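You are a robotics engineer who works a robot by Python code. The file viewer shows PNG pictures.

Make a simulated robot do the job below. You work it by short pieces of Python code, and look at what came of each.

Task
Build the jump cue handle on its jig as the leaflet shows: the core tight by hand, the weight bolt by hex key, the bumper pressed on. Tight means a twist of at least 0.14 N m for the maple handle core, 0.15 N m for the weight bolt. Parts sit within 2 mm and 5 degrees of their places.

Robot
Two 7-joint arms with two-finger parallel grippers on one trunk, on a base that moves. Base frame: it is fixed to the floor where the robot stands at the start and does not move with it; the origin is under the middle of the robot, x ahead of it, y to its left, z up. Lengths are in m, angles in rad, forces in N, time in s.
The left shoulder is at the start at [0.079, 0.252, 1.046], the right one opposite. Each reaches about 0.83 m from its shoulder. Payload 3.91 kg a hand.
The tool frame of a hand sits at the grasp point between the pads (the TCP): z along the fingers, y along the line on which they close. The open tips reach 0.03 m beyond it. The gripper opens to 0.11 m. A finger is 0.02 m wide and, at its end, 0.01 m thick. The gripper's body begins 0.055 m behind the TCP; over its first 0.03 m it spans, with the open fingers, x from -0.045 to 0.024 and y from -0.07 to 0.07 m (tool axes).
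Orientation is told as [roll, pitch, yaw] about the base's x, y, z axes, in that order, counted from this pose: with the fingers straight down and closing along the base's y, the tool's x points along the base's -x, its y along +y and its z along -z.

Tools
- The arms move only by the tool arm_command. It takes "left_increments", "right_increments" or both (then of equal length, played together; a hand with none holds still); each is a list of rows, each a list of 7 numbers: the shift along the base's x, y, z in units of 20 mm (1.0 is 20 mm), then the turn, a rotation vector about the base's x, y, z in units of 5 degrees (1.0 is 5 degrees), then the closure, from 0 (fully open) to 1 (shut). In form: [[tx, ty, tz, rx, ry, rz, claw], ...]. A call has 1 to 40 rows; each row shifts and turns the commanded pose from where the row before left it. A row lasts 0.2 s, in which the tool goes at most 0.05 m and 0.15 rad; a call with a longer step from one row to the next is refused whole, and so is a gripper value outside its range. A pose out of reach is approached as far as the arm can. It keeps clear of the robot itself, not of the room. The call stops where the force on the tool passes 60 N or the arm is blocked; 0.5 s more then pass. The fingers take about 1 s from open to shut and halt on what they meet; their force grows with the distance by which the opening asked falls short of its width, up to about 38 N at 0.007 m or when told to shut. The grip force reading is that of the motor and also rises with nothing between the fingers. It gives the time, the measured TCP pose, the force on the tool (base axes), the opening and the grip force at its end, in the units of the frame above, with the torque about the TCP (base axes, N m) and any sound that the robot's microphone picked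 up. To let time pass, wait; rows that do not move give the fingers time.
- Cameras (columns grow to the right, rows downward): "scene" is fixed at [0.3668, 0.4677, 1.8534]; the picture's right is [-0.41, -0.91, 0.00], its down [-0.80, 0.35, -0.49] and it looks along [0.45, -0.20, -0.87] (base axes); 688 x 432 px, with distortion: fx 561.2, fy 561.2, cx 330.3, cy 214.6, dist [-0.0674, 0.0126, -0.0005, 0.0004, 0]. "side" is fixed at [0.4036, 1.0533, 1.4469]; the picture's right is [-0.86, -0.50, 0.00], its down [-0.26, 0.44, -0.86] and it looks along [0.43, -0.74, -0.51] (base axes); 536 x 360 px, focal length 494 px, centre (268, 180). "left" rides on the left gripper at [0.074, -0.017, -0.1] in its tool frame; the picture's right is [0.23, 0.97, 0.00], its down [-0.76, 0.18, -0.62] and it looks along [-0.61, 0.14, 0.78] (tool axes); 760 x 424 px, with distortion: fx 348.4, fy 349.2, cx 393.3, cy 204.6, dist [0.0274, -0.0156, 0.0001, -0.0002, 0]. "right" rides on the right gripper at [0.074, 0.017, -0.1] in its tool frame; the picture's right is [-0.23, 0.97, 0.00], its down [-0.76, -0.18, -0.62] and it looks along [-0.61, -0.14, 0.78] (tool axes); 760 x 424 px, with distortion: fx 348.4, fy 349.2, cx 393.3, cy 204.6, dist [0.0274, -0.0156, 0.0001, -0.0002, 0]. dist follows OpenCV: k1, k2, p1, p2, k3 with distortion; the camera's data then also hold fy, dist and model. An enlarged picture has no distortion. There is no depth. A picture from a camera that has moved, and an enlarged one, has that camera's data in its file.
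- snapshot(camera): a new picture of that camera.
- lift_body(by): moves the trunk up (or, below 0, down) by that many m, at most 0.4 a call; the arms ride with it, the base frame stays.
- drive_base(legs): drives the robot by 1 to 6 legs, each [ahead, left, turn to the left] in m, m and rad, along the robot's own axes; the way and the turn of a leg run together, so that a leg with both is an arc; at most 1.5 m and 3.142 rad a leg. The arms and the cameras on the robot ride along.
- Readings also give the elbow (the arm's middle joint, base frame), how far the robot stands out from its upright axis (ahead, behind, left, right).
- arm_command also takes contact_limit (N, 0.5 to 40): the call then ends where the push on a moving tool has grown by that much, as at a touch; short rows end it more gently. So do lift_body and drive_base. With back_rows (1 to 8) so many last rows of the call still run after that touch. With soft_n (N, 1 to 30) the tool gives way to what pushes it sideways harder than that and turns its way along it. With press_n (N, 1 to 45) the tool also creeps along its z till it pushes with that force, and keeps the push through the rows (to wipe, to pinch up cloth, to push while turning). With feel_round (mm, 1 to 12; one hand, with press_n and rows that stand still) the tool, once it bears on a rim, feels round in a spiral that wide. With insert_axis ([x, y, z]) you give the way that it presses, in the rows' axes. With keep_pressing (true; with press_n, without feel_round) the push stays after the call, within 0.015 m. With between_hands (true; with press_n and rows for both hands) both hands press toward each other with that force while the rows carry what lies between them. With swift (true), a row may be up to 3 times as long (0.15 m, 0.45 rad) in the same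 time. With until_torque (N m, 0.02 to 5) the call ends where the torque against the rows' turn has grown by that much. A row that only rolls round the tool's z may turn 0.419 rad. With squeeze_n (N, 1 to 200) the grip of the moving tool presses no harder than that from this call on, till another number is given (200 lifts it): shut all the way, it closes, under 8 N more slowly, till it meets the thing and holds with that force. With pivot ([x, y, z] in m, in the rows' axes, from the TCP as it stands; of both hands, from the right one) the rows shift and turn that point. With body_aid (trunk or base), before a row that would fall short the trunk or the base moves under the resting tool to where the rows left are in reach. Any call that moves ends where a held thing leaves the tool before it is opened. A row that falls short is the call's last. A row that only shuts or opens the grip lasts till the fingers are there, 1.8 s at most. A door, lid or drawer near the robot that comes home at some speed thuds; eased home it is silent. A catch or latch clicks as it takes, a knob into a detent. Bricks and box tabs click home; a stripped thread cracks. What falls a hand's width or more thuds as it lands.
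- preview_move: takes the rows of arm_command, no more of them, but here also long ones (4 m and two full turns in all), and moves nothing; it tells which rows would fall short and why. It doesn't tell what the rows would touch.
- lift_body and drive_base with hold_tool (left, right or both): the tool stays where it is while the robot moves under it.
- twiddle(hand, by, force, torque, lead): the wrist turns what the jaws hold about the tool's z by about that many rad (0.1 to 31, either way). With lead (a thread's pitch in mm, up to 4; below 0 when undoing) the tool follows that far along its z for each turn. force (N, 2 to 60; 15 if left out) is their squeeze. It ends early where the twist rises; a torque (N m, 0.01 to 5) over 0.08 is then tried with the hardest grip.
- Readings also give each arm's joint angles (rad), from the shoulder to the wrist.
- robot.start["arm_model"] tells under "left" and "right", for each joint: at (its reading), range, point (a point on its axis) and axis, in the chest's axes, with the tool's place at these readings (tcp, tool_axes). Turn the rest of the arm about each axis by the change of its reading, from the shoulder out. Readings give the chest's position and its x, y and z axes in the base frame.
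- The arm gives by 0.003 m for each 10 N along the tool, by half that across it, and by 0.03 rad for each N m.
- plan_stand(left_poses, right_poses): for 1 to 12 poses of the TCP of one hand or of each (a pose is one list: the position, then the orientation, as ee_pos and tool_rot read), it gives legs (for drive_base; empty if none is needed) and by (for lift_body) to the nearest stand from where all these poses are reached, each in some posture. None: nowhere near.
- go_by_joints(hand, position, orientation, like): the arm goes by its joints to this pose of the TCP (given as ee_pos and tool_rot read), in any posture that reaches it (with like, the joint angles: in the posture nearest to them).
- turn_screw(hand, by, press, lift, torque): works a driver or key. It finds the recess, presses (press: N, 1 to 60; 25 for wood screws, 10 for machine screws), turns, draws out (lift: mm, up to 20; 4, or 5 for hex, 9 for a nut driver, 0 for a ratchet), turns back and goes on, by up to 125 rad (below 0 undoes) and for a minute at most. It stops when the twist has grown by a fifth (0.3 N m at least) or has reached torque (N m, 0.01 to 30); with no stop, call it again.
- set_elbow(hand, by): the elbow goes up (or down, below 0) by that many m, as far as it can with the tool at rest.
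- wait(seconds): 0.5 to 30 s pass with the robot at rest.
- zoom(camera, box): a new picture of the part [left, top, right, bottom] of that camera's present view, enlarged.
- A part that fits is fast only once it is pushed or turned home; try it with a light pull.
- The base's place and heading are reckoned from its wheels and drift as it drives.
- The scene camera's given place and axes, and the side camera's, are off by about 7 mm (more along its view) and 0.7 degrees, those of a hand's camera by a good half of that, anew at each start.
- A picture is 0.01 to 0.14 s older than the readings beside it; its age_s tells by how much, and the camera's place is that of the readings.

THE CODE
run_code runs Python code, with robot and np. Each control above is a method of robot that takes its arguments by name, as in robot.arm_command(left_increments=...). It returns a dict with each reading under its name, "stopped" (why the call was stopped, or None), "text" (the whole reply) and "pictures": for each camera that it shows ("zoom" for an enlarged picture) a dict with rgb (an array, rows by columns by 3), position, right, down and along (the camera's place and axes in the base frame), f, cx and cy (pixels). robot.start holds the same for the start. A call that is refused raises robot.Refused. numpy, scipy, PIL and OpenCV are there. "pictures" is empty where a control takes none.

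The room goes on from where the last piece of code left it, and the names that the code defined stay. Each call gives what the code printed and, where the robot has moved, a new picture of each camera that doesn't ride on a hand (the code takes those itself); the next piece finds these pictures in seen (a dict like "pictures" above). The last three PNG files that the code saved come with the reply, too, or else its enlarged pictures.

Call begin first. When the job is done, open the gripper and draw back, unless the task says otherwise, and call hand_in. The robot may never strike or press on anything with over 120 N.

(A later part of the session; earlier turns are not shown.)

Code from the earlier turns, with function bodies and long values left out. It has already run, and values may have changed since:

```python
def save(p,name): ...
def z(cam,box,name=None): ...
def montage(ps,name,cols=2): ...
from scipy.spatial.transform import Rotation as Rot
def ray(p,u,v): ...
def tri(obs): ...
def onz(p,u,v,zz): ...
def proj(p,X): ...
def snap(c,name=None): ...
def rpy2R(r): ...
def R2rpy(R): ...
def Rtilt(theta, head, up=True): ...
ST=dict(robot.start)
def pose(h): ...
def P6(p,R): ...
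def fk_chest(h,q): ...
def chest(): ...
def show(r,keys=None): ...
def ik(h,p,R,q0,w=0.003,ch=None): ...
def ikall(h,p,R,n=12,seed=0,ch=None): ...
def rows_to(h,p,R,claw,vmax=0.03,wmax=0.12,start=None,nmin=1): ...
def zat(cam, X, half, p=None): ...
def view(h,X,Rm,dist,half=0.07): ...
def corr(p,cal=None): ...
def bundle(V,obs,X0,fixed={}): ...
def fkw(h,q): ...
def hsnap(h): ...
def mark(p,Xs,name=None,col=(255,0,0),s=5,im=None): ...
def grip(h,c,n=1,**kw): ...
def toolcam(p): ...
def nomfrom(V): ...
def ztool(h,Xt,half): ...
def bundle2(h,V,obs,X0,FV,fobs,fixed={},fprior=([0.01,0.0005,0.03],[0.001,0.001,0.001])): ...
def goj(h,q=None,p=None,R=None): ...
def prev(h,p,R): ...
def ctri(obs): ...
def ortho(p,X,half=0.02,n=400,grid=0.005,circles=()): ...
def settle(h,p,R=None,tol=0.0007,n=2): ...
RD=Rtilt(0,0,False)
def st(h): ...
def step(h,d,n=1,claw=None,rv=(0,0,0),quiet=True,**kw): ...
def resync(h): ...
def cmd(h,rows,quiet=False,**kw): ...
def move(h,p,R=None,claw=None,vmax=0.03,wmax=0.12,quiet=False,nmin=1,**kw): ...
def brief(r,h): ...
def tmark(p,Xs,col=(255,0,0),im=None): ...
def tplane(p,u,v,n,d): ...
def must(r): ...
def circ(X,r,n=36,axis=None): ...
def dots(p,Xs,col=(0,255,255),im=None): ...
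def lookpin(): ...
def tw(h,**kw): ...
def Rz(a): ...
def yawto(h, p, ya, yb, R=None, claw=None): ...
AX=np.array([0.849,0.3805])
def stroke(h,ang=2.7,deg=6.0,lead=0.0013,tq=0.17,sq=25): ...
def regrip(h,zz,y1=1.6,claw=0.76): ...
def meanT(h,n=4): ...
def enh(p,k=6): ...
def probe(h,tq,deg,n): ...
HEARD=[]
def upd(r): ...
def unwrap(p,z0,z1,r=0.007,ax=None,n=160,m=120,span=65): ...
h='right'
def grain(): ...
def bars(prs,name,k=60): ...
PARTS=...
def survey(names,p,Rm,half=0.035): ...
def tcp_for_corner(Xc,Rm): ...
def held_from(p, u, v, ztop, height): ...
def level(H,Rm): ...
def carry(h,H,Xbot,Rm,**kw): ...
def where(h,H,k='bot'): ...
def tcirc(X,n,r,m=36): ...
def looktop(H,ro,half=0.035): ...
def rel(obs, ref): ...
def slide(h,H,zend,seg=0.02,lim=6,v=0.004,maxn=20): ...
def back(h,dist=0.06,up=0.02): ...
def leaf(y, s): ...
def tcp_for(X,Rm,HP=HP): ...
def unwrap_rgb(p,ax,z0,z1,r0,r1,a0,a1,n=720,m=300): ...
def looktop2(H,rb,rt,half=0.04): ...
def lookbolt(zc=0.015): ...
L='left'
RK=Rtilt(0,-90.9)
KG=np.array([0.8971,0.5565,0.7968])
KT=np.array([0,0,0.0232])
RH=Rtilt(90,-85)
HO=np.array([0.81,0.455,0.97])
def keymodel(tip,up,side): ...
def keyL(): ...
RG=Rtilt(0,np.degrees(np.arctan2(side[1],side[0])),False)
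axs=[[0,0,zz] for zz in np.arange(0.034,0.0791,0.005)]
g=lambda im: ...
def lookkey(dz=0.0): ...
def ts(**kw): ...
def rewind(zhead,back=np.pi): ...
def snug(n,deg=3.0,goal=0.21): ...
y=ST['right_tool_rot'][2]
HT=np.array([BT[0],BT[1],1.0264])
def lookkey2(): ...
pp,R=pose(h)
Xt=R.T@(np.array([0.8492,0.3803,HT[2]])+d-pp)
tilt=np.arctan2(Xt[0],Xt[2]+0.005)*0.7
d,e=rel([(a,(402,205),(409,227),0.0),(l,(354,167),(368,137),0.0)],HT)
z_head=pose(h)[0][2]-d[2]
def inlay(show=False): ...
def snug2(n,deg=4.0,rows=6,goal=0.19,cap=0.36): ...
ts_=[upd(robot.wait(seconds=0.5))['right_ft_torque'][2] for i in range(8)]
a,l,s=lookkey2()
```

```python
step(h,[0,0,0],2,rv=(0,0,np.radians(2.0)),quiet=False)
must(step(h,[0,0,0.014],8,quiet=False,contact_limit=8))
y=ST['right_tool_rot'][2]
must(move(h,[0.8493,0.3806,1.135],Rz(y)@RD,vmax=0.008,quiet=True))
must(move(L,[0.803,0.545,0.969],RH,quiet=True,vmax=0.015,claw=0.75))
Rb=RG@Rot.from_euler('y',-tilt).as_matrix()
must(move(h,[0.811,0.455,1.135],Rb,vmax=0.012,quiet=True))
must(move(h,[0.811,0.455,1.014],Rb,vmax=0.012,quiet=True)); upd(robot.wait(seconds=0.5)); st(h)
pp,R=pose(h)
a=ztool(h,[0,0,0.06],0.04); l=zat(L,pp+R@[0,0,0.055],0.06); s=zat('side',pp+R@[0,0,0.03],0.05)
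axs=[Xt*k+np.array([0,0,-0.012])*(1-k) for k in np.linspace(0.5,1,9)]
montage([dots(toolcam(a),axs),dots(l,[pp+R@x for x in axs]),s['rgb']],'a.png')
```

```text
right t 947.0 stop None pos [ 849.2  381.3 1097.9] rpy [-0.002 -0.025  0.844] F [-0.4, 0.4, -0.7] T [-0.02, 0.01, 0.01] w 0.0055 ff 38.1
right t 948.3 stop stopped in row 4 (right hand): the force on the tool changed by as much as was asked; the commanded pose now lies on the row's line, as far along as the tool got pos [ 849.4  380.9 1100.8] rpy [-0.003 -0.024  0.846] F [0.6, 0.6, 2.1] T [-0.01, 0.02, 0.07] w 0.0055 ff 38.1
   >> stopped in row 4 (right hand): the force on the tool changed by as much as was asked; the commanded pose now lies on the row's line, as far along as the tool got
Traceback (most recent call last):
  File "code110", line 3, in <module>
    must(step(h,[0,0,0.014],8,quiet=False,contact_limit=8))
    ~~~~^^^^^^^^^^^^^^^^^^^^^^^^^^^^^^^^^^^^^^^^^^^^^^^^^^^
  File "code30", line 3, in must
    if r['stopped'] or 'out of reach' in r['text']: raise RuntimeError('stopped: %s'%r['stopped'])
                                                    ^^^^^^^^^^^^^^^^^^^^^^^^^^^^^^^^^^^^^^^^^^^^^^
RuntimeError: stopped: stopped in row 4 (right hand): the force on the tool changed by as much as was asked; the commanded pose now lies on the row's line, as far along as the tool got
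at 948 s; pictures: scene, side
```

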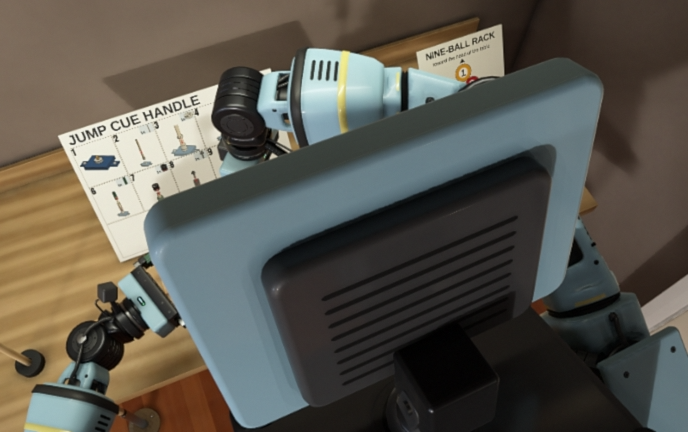

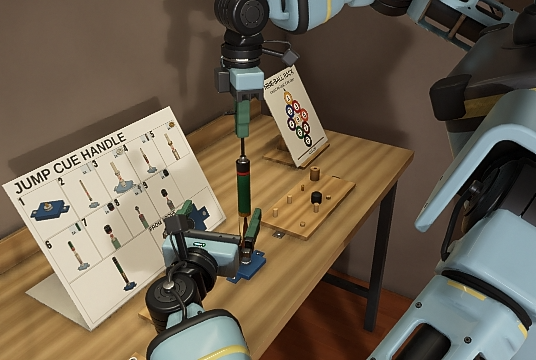

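```python
step(h,[0,0,0],3,rv=(0,0,np.radians(3.0)),quiet=False)
r=step(h,[0,0,0.010],8,quiet=False,contact_limit=8); upd(robot.wait(seconds=0.5))
a,l,s=lookkey2()
```

```text
right t 949.2 stop None pos [ 849.9  380.1 1098.9] rpy [-0.001 -0.023  0.906] F [-0.3, 1.1, 0.3] T [0.06, 0.01, -0.04] w 0.0055 ff 37.4
right t 951.3 stop None pos [ 850.   380.2 1109.5] rpy [-0.001 -0.023  0.906] F [-0.8, 0.3, 0.0] T [-0.03, 0.01, 0.01] w 0.0055 ff 38.4
at 952 s; pictures: scene, side, a.png
```

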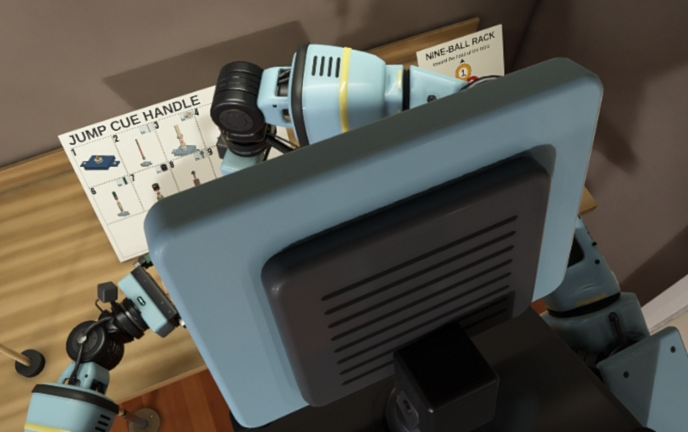

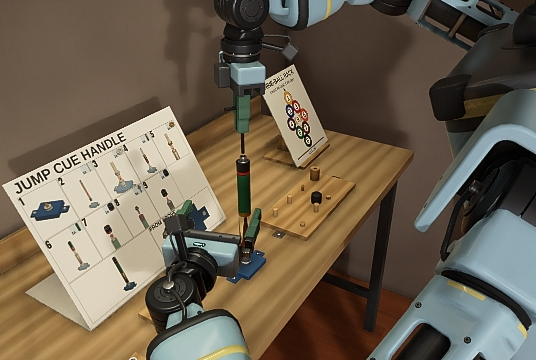

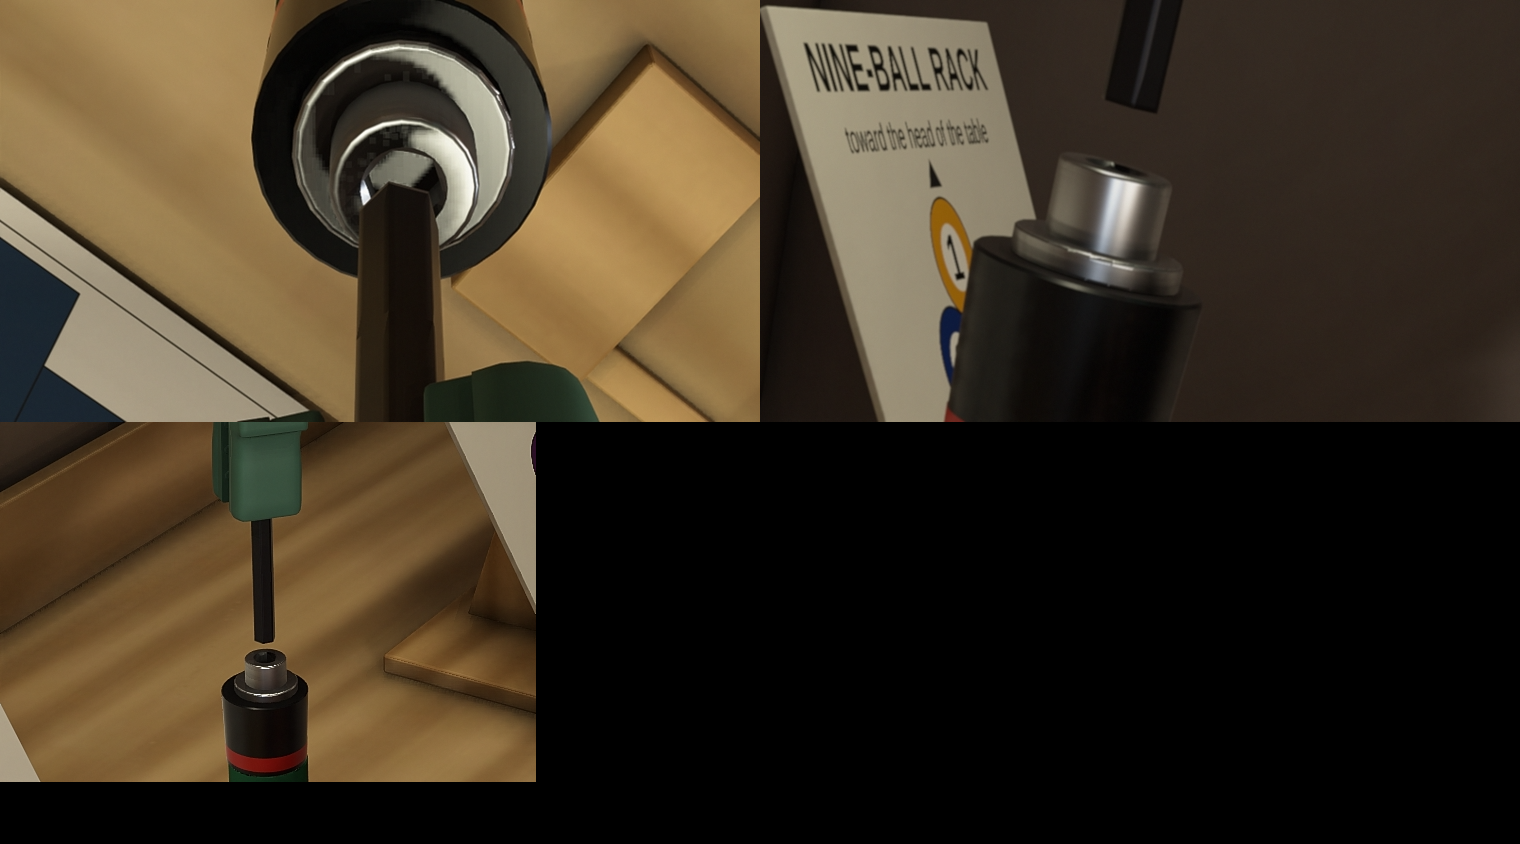

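```python
y=ST['right_tool_rot'][2]
must(move(h,[0.8493,0.3806,1.135],Rz(y)@RD,vmax=0.008,quiet=True))
must(move(L,[0.803,0.545,0.969],RH,quiet=True,vmax=0.015,claw=0.75))
Rb=RG@Rot.from_euler('y',-tilt).as_matrix()
must(move(h,[0.811,0.455,1.135],Rb,vmax=0.012,quiet=True))
must(move(h,[0.811,0.455,1.015],Rb,vmax=0.012,quiet=True)); upd(robot.wait(seconds=0.5)); st(h)
pp,R=pose(h)
a=ztool(h,[0,0,0.06],0.04); l=zat(L,pp+R@[0,0,0.055],0.06); s=zat('side',pp+R@[0,0,0.03],0.05)
axs=[Xt*k+np.array([0,0,-0.012])*(1-k) for k in np.linspace(0.5,1,9)]
montage([dots(toolcam(a),axs),dots(l,[pp+R@x for x in axs]),s['rgb']],'a.png'); print(pp+R@Xt)
```

```text
959.7 [ 810.5  455.9 1013.2] [0.0, -0.025, 0.095] [2.185, -0.136, -1.808, 1.196, 1.855, -1.401, 1.189] [0.3547, 0.3472, 1.1855]
[0.8094 0.4555 0.9372]
at 960 s; pictures: scene, side, a.png
```

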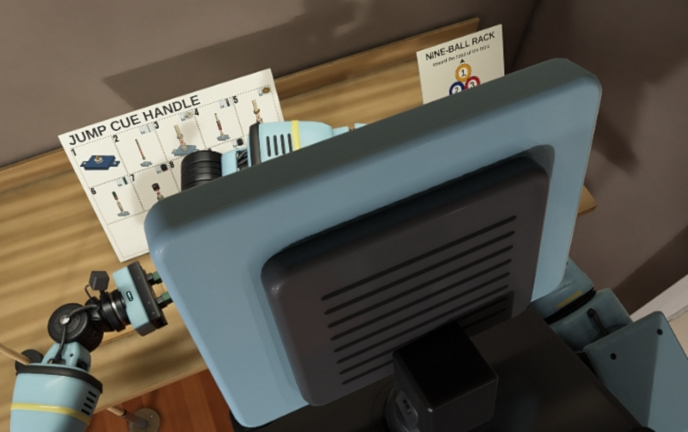

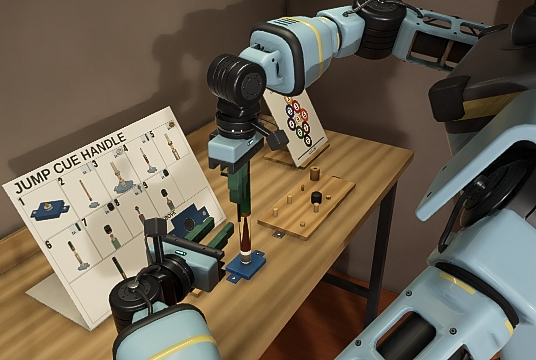

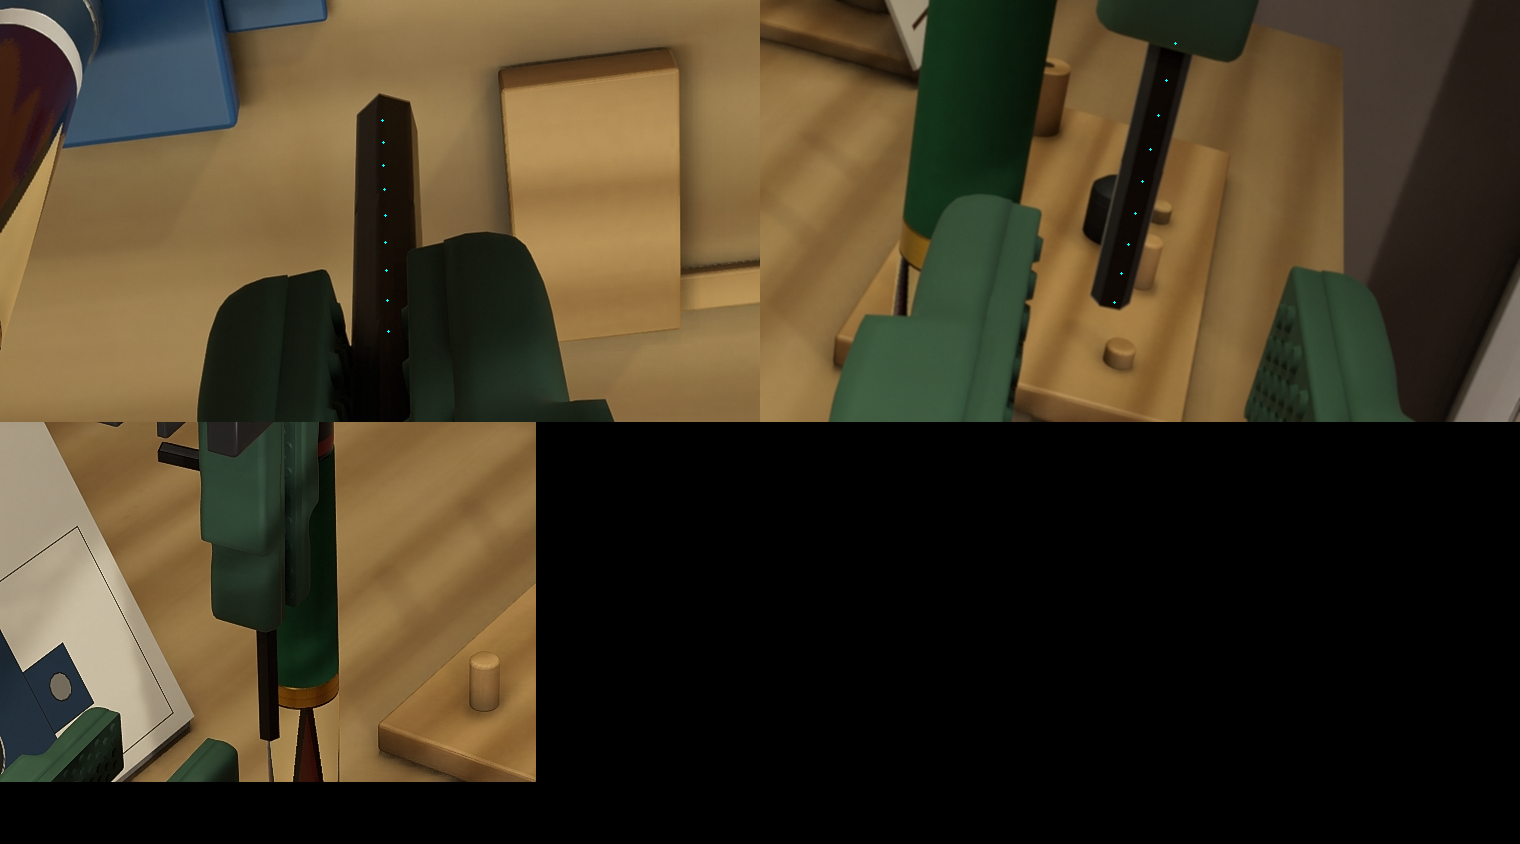

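```python
import inspect
print(pose('right')); print(pose('left'))
print(HO,KT,KG,RH,RK,sep='\n')
print(PARTS['bump'])
```

```text
(array([0.8105, 0.4559, 1.0132]), array([[-0.9952, -0.0949,  0.0249],
       [-0.0948,  0.9955,  0.0024],
       [-0.025 , -0.    , -0.9997]]))
(array([0.8025, 0.5453, 0.9684]), array([[ 0.0029, -0.996 ,  0.0893],
       [ 0.0024, -0.0893, -0.996 ],
       [ 1.    ,  0.0031,  0.0021]]))
[0.81  0.455 0.97 ]
[0.     0.     0.0232]
[0.8971 0.5565 0.7968]
[[ 0.     -0.9962  0.0872]
 [-0.     -0.0872 -0.9962]
 [ 1.      0.     -0.    ]]
[[-0.0157 -0.9999  0.    ]
 [-0.9999  0.0157  0.    ]
 [ 0.      0.     -1.    ]]
[0.823  0.0923 0.7995]
at 960 s; pictures: none, as the robot has not moved
```

```python
pr,Rr=pose('right'); tip=pr+Rr@np.array([0.003,-0.0003,0.0759]); print(tip)
a=zat('left',tip+[0,0,0.03],0.05); b=zat('right',tip+[0,0,0.02],0.05)
c=hsnap('left'); d=hsnap('right')
montage([a,b,c,d],'m.png')
```

```text
[0.8094 0.4555 0.9372]
at 960 s; pictures: m.png
```

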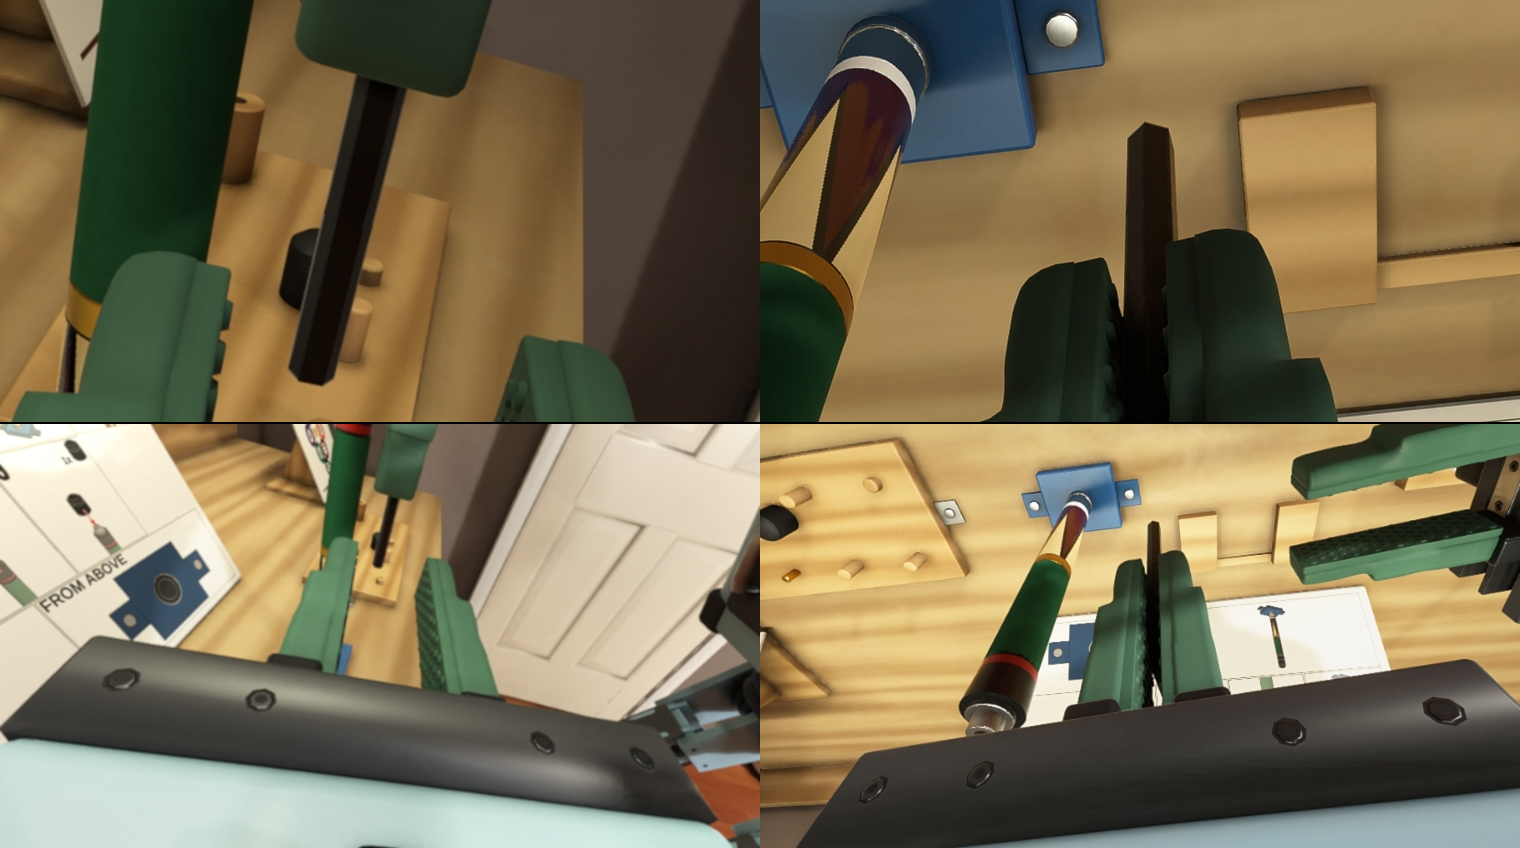

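```python
print(ctri([(a,312,377),(b,390,130)]))
HO2=np.array([0.8096,0.4555,0.9665])
pL=HO2-RH@KT; print(pL)
must(move(L,pL+np.array([-0.002,0.025,0]),RH,vmax=0.012,quiet=True))
must(move(L,pL,RH,vmax=0.006,contact_limit=6))
a=zat('left',tip+[0,0,0.03],0.04); b=zat('right',tip+[0,0,0.03],0.04)
montage([a,b],'m.png')
```

```text
(array([0.809 , 0.4563, 0.9369]), [1.0, 1.0])
[0.8076 0.4786 0.9665]
left t 962.5 stop None pos [807.9 477.2 966.5] rpy [ 2.132  1.566 -2.489] F [-0.4, -0.4, 0.2] T [-0.05, 0.0, -0.02] w 0.0268 ff 0.0
at 963 s; pictures: scene, side, m.png
```

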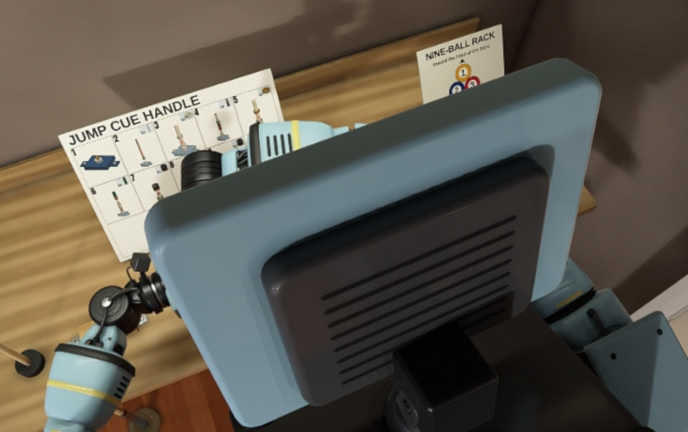

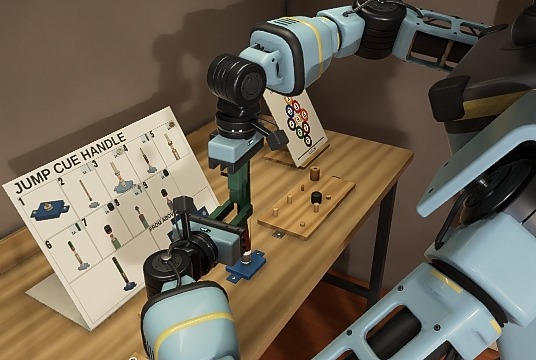

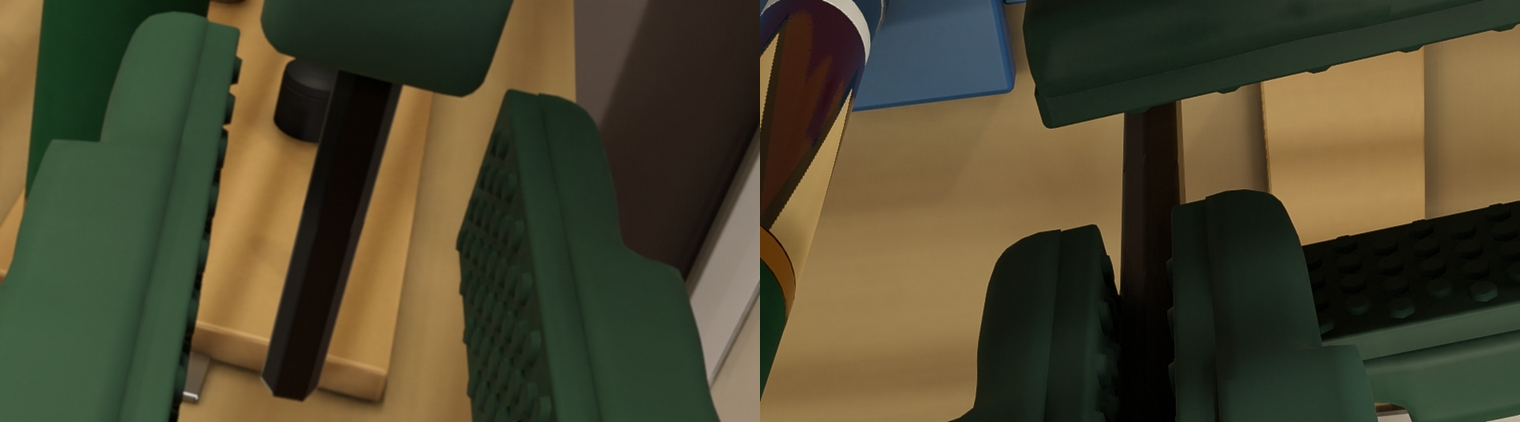

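```python
r=step(L,[0,0.002,0],2,quiet=False)
grip(L,0.88,2)
r=grip(L,1.0,1,squeeze_n=28)
r=grip(L,1.0,3)
print(st('right')); print(st(L))
a=zat('left',tip+[0,0,0.03],0.04); b=zat('right',tip+[0,0,0.03],0.04)
montage([a,b],'m.png')
```

```text
left t 963.2 stop None pos [807.3 479.3 966.6] rpy [ 2.135  1.567 -2.486] F [-0.8, 0.6, 0.4] T [-0.01, 0.03, 0.0] w 0.0268 ff 0.1
left t 964.2 stop None pos [807.2 479.3 966.6] rpy [ 2.186  1.566 -2.439] F [-0.07, 0.12, -0.19] T [0.01, 0.0, 0.0] w 0.013 ff 0.0
left t 965.2 stop None pos [808.5 479.6 966.4] rpy [ 2.053  1.567 -2.567] F [1.09, 0.07, -0.2] T [0.0, -0.01, -0.01] w 0.0061 ff 23.1
left t 965.9 stop None pos [808.5 479.6 966.5] rpy [ 2.048  1.567 -2.571] F [1.34, -0.24, 0.17] T [-0.01, 0.0, 0.01] w 0.0061 ff 23.4
965.9 [ 810.4  455.9 1013.2] [0.0, -0.023, 0.097] [2.185, -0.136, -1.806, 1.196, 1.855, -1.401, 1.189] [0.3547, 0.3472, 1.1855]
None
965.9 [808.5 479.6 966.5] [2.048, 1.567, -2.571] [0.969, 0.799, -0.803, 1.674, -0.63, 0.871, -1.56] [0.3547, 0.3472, 1.1855]
None
at 966 s; pictures: scene, side, m.png
```

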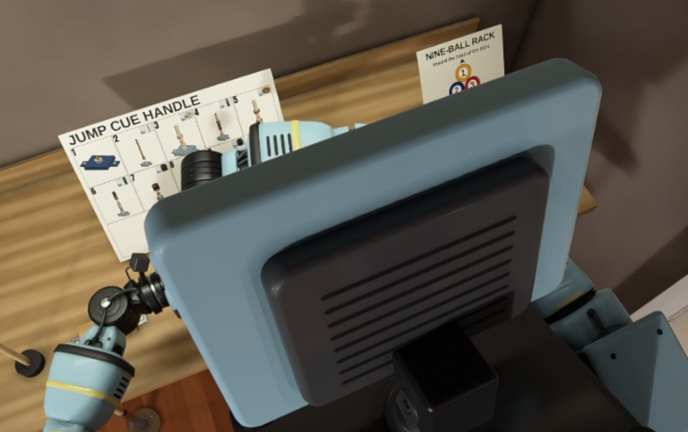

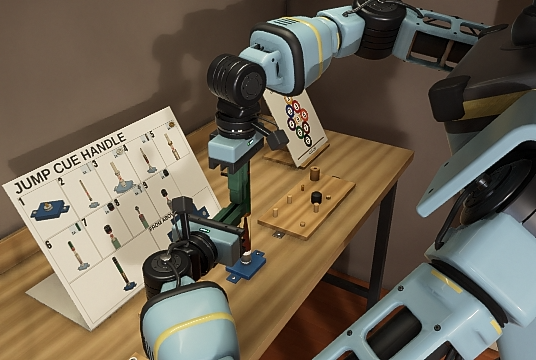

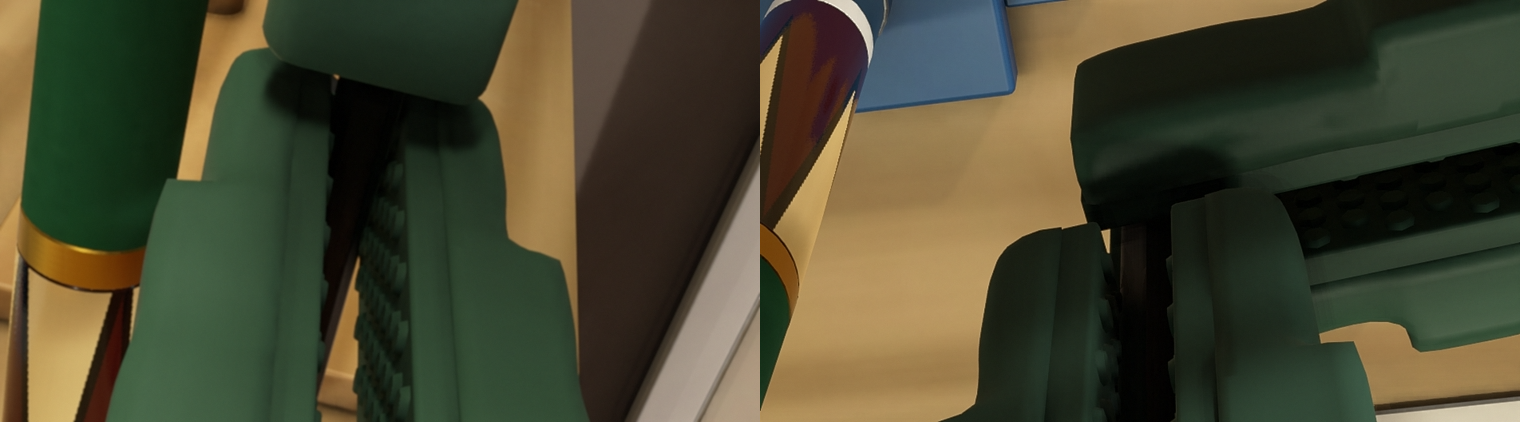

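```python
r=grip('right',0.75,2)
r=grip(L,1.0,2)
a=zat('left',tip+[0,0,0.06],0.07); b=zat('right',tip+[0,0,0.06],0.07)
montage([a,b],'m.png')
```

```text
right t 966.7 stop None pos [ 810.5  455.8 1013.2] rpy [ 0.    -0.023  0.097] F [-0.54, 0.34, -0.08] T [-0.03, 0.0, -0.02] w 0.0271 ff 0.0
left t 967.2 stop None pos [808.3 479.7 966.4] rpy [ 2.002  1.567 -2.62 ] F [0.04, -0.03, -0.09] T [0.01, 0.0, 0.03] w 0.0061 ff 23.1
at 967 s; pictures: scene, side, m.png
```

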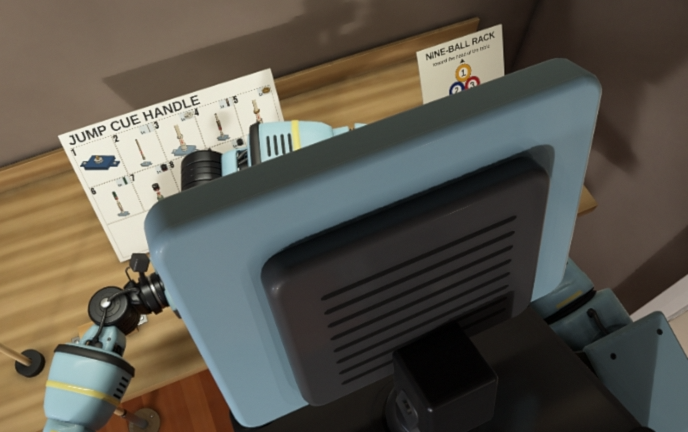

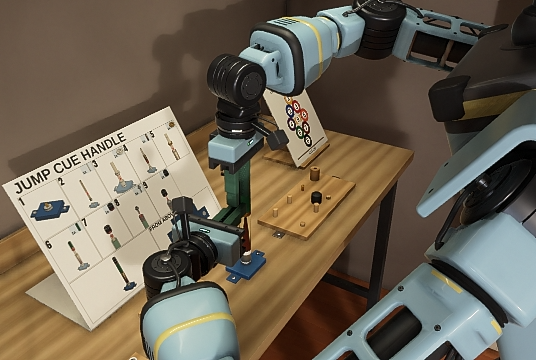

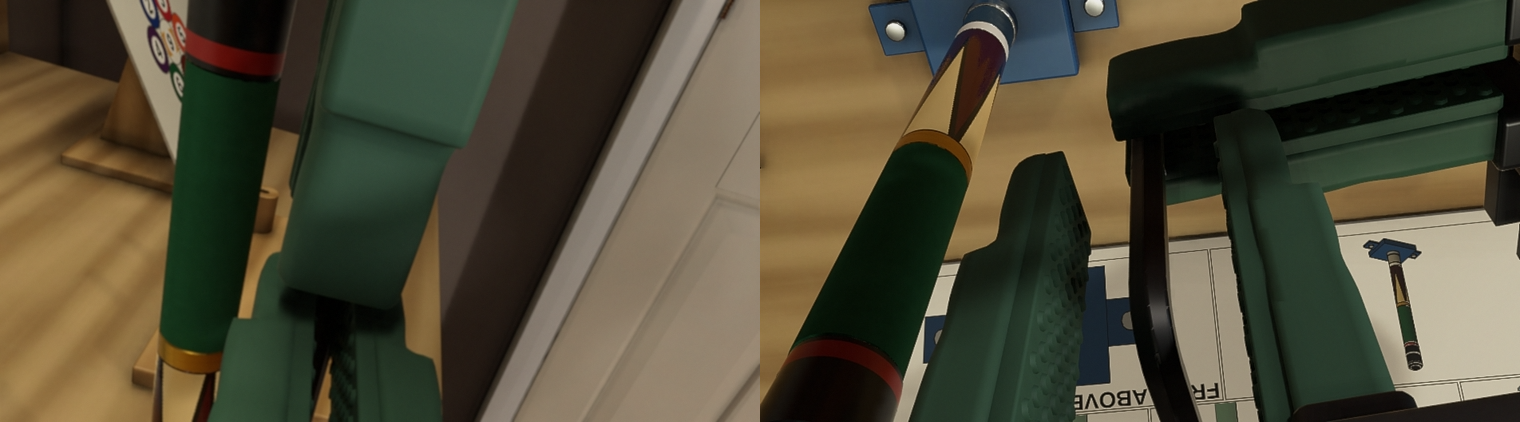

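```python
pr,Rr=pose('right')
must(move('right',[0.8105,0.4559,1.06],Rr,vmax=0.008,contact_limit=5))
must(move('right',[0.8105,0.4559,1.13],Rr,vmax=0.015))
a=hsnap('left'); b=hsnap('right')
montage([a,b],'m.png')
```

```text
right t 969.4 stop None pos [ 810.8  456.4 1060.6] rpy [ 0.001 -0.023  0.097] F [-0.1, -1.1, -0.3] T [0.01, -0.02, -0.02] w 0.0271 ff 0.1
right t 970.9 stop None pos [ 809.4  456.  1130.9] rpy [ 0.001 -0.022  0.098] F [-0.1, -0.2, 0.8] T [-0.02, -0.02, 0.01] w 0.0271 ff 0.1
at 971 s; pictures: scene, side, m.png
```

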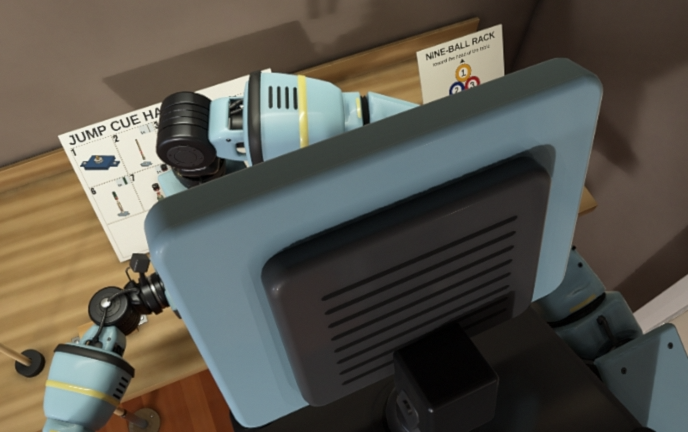

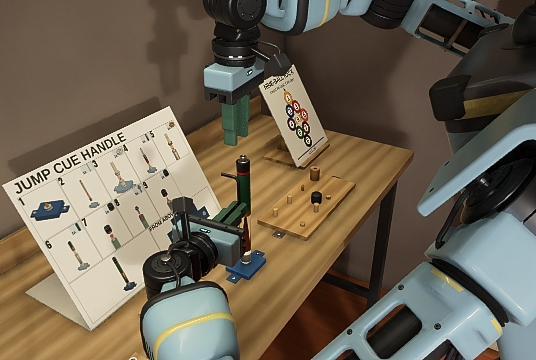

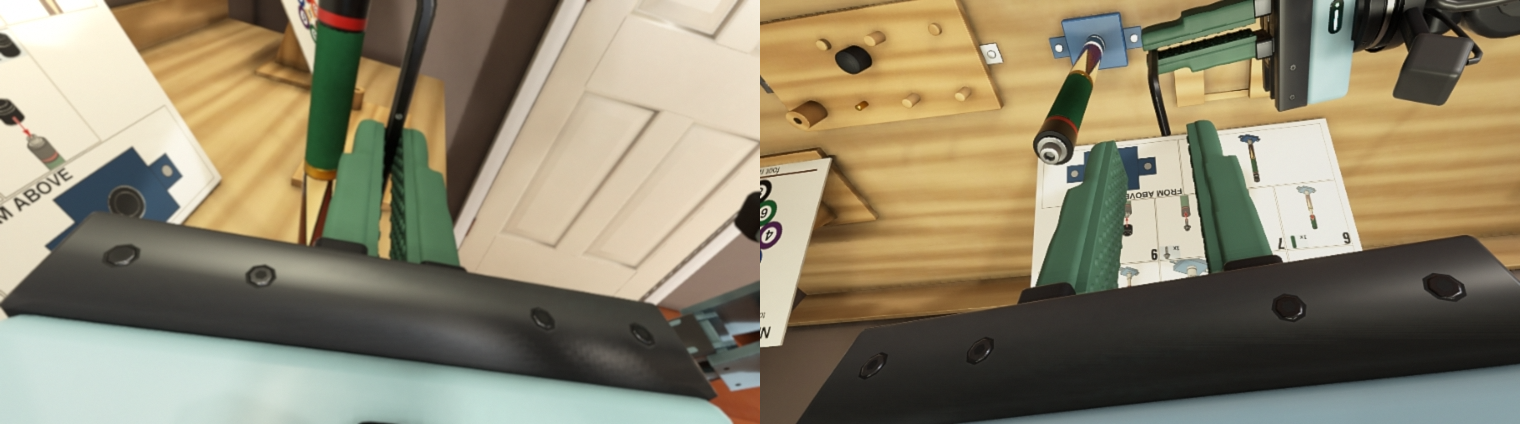

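```python
must(move('right',[0.82,0.22,1.13],RD,vmax=0.025))
must(move(L,[0.815,0.55,0.966],RH,vmax=0.012,quiet=True))
print(prev(L,[0.87,0.56,0.90],Rtilt(15,-88)))
must(move(L,[0.87,0.56,0.90],Rtilt(15,-88),vmax=0.012,wmax=0.07))
must(move(L,KG+[0,0,0.045],RK,vmax=0.010,wmax=0.06))
a=hsnap('left'); b=zat('side',KG,0.1)
montage([a,b],'m.png')
```

```text
right t 973.3 stop None pos [ 819.5  221.3 1129.2] rpy [ 0.    -0.003  0.005] F [-0.6, 0.9, -0.1] T [0.0, 0.0, 0.03] w 0.0271 ff 0.0
every row is in reach
left t 979.1 stop None pos [871.4 559.6 898.9] rpy [0.003 0.255 1.605] F [0.0, 0.1, 0.3] T [0.03, -0.03, -0.02] w 0.0061 ff 23.5
left t 981.1 stop None pos [898.  557.2 839.7] rpy [-0.001 -0.004  1.548] F [0.1, 0.4, -0.2] T [0.06, 0.03, -0.01] w 0.0061 ff 23.1
at 981 s; pictures: scene, side, m.png
```

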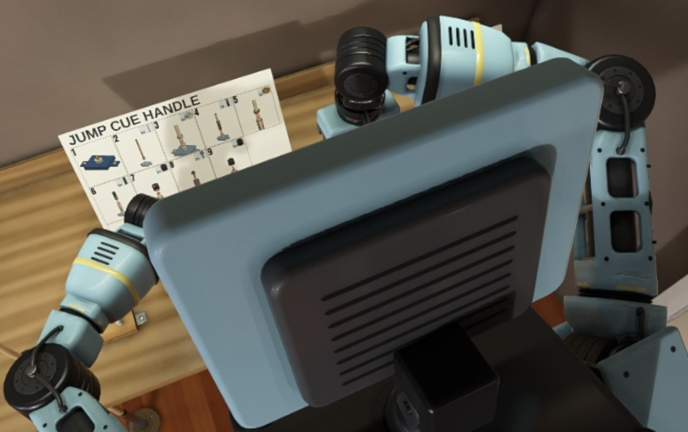

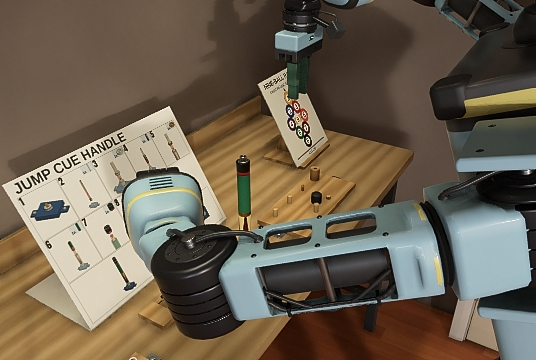

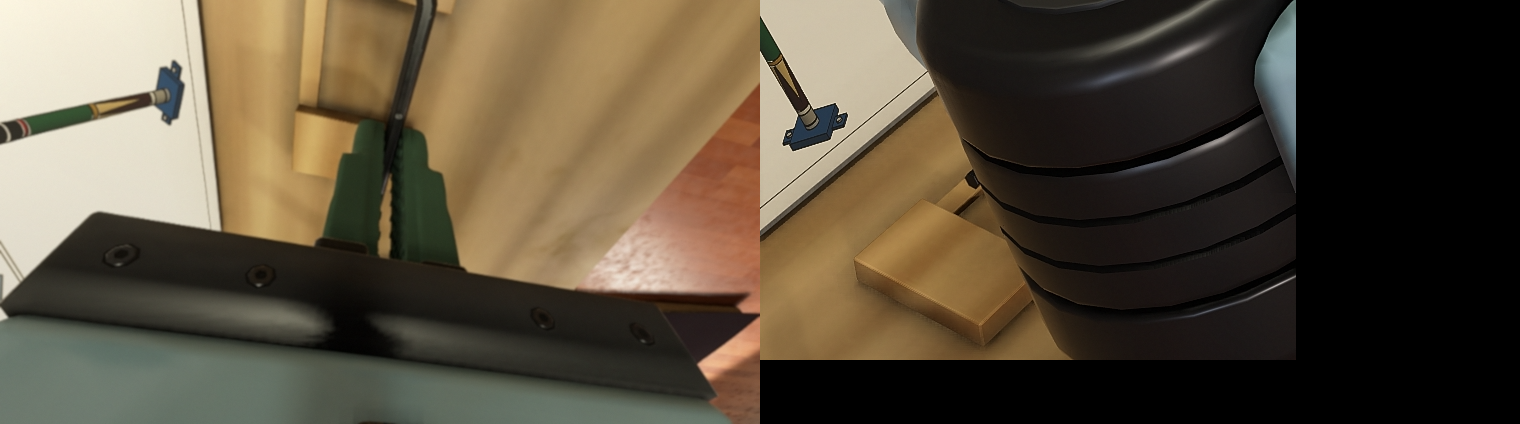

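```python
must(move(L,[0.8970,0.5562,0.808],RK,vmax=0.008,contact_limit=4))
a=hsnap('left')
r=step(L,[0,0,-0.014],14,quiet=False,contact_limit=2)
b=hsnap('left')
r=robot.wait(seconds=0.5); upd(r); print(r['text'][:600])
montage([a,b],'m.png')
```

```text
left t 982.7 stop None pos [895.5 555.8 807.3] rpy [ 0.001 -0.004  1.55 ] F [-0.7, 0.1, -1.1] T [0.02, 0.0, -0.01] w 0.0061 ff 23.6
left t 985.6 stop stopped in row 12 (left hand): the force on the tool changed by as much as was asked; the commanded pose now lies on the row's line, as far along as the tool got pos [896.9 556.4 799.1] rpy [0.001 0.002 1.553] F [0.0, 0.3, 1.4] T [-0.02, 0.02, 0.01] w 0.0061 ff 22.9
   >> stopped in row 12 (left hand): the force on the tool changed by as much as was asked; the commanded pose now lies on the row's line, as far along as the tool got
t: 986.1
left_ee_pos: [0.897, 0.5565, 0.7991]
left_tool_rot: [0.001, 0.002, 1.553]
left_force: [-0.6, -0.6, 0.5]
left_mean force: [-0.1, 0.21, 0.31]
left_ft_torque: [-0.03, 0.03, -0.02]
left_width: 0.0061
left_finger_force: 23.1
left_joint angles: [1.58, 0.499, -1.513, 1.215, -1.84, 1.339, -0.853]
left_elbow: [0.654, 0.7334, 1.0679]
right_ee_pos: [0.8201, 0.2209, 1.1292]
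right_tool_rot: [-0.002, -0.003, 0.005]
right_force: [0.3, 0.2, 0.5]
right_mean force: [0.08, 0.28, 0.08]
right_ft_torque: [-0.01, 0.01, 0.0]
right_width: 0.0271
right_finger_force: 0.0
right_joint angles: [2.405, 0.504, -1.77
at 986 s; pictures: scene, side, m.png
```

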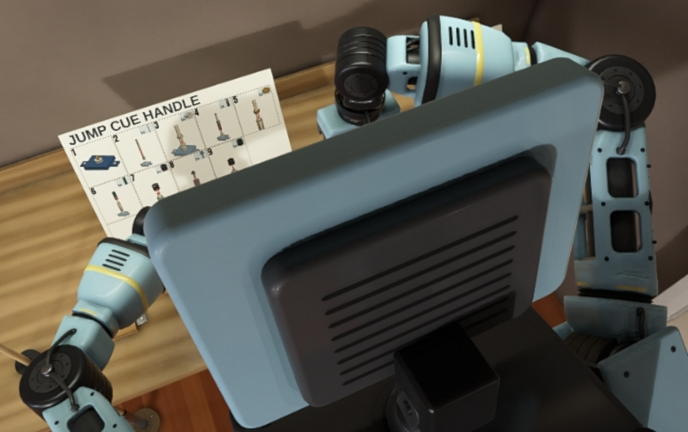

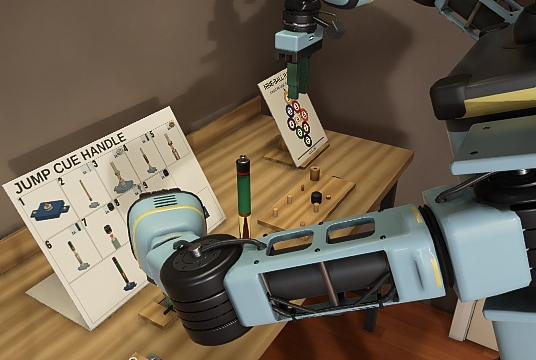

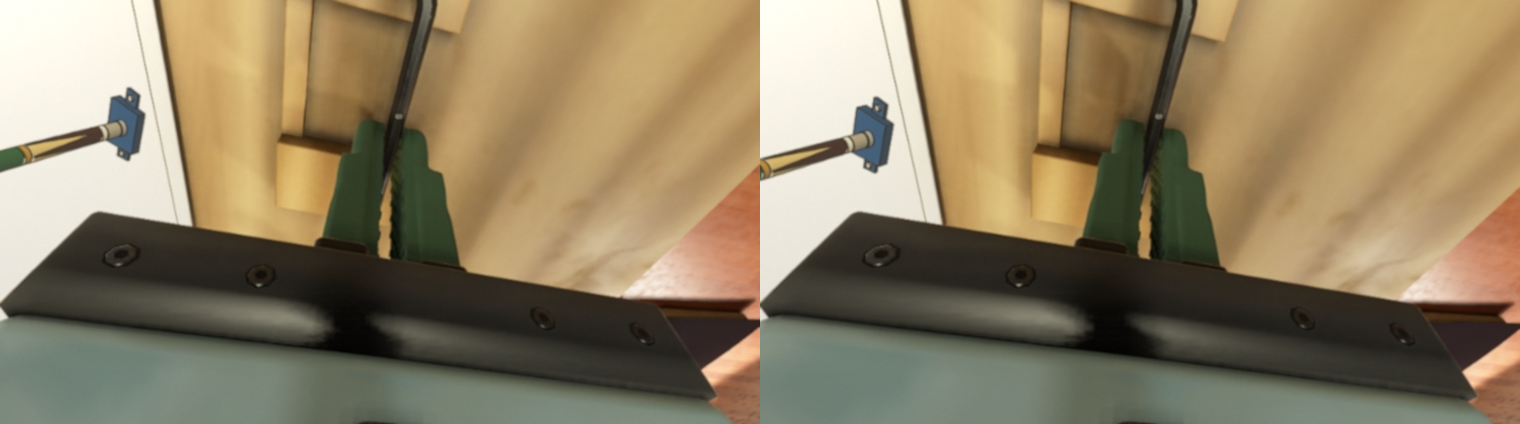

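```python
grip(L,0.9,2); grip(L,0.8,2)
p,R=pose(L)
must(move(L,[p[0],p[1],0.85],RK,vmax=0.008))
must(move(L,[0.885,0.545,0.90],RK,vmax=0.015))
a=hsnap('left'); b=zat('left',[0.905,0.54,0.7745],0.09)
montage([a,b],'m.png')
```

```text
left t 986.6 stop None pos [897.  556.4 799.1] rpy [0.001 0.002 1.553] F [-0.05, 0.15, 0.26] T [-0.02, 0.02, -0.03] w 0.011 ff 0.0
left t 987.4 stop None pos [897.  556.4 799.1] rpy [0.001 0.002 1.553] F [-0.04, 0.01, 0.25] T [-0.02, 0.04, -0.01] w 0.0219 ff 0.0
left t 989.2 stop None pos [895.7 554.7 850.3] rpy [0.001 0.002 1.553] F [-0.5, 0.3, 0.3] T [0.01, -0.02, -0.02] w 0.0219 ff 0.1
left t 990.4 stop None pos [885.1 546.  899.2] rpy [0.001 0.002 1.555] F [0.0, -0.9, 0.6] T [-0.01, -0.01, -0.02] w 0.0219 ff 0.1
at 990 s; pictures: scene, side, m.png
```

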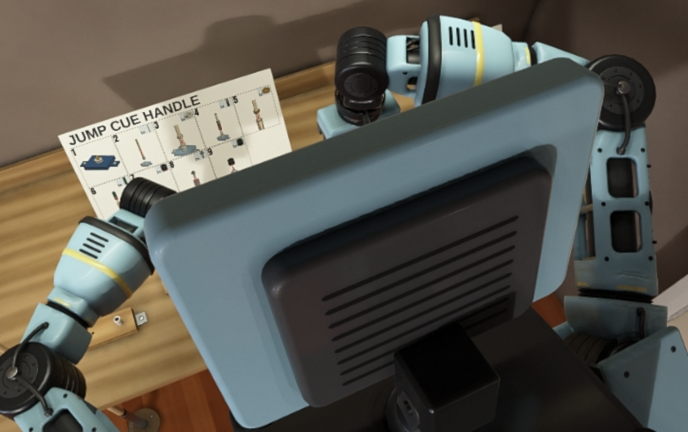

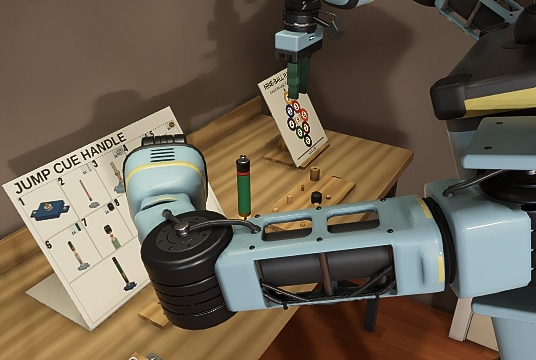

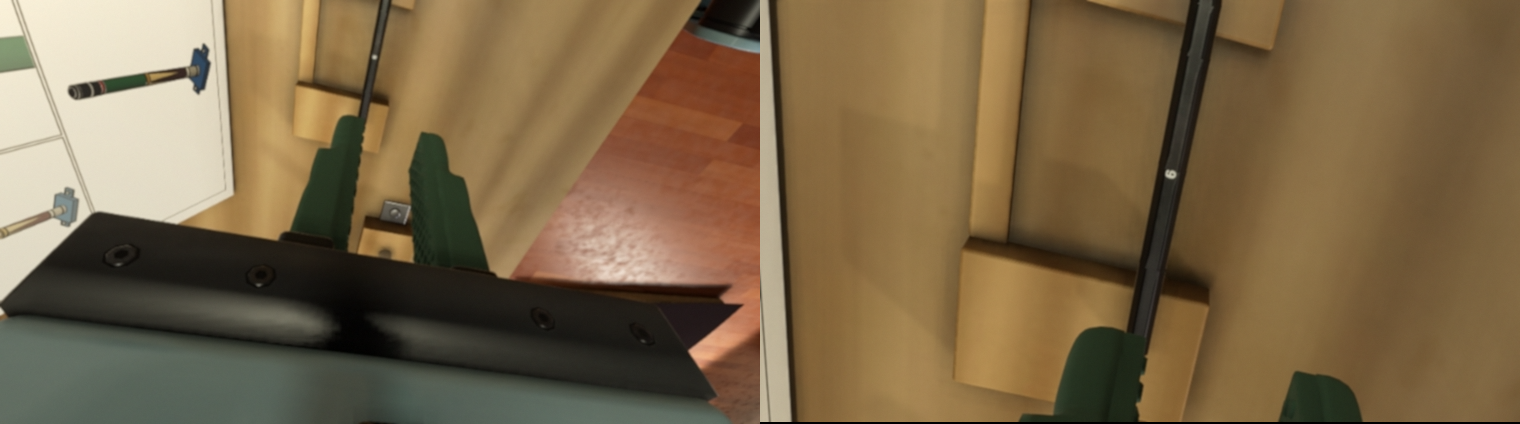

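```python
must(move(L,[0.85,0.58,0.99],Rtilt(40,-80),vmax=0.02,quiet=True))
must(move(L,[0.80,0.56,1.01],Rtilt(95,-72),vmax=0.02))
B=np.array(PARTS['bump'])
print(prev('right',[0.823,0.0923,0.90],RD))
must(move('right',[0.823,0.0923,0.92],RD,claw=0.55,vmax=0.025))
a=zat('right',B-[0,0,0.012],0.04); b=hsnap('right')
c=z('side',[60,180,220,320])
d=zat(L,[0.849,0.3805,1.015],0.04)
montage([a,b,c,d],'m.png')
```

```text
left t 994.6 stop None pos [ 799.2  560.5 1011.1] rpy [-3.132  1.486 -1.248] F [-0.4, 0.6, -0.5] T [-0.03, 0.0, -0.04] w 0.0219 ff 0.0
every row is in reach
right t 997.0 stop None pos [822.2  93.9 917.6] rpy [ 0.    -0.003  0.005] F [-0.7, 0.3, -0.9] T [-0.02, 0.0, 0.01] w 0.0495 ff 0.1
at 997 s; pictures: scene, side, m.png
```

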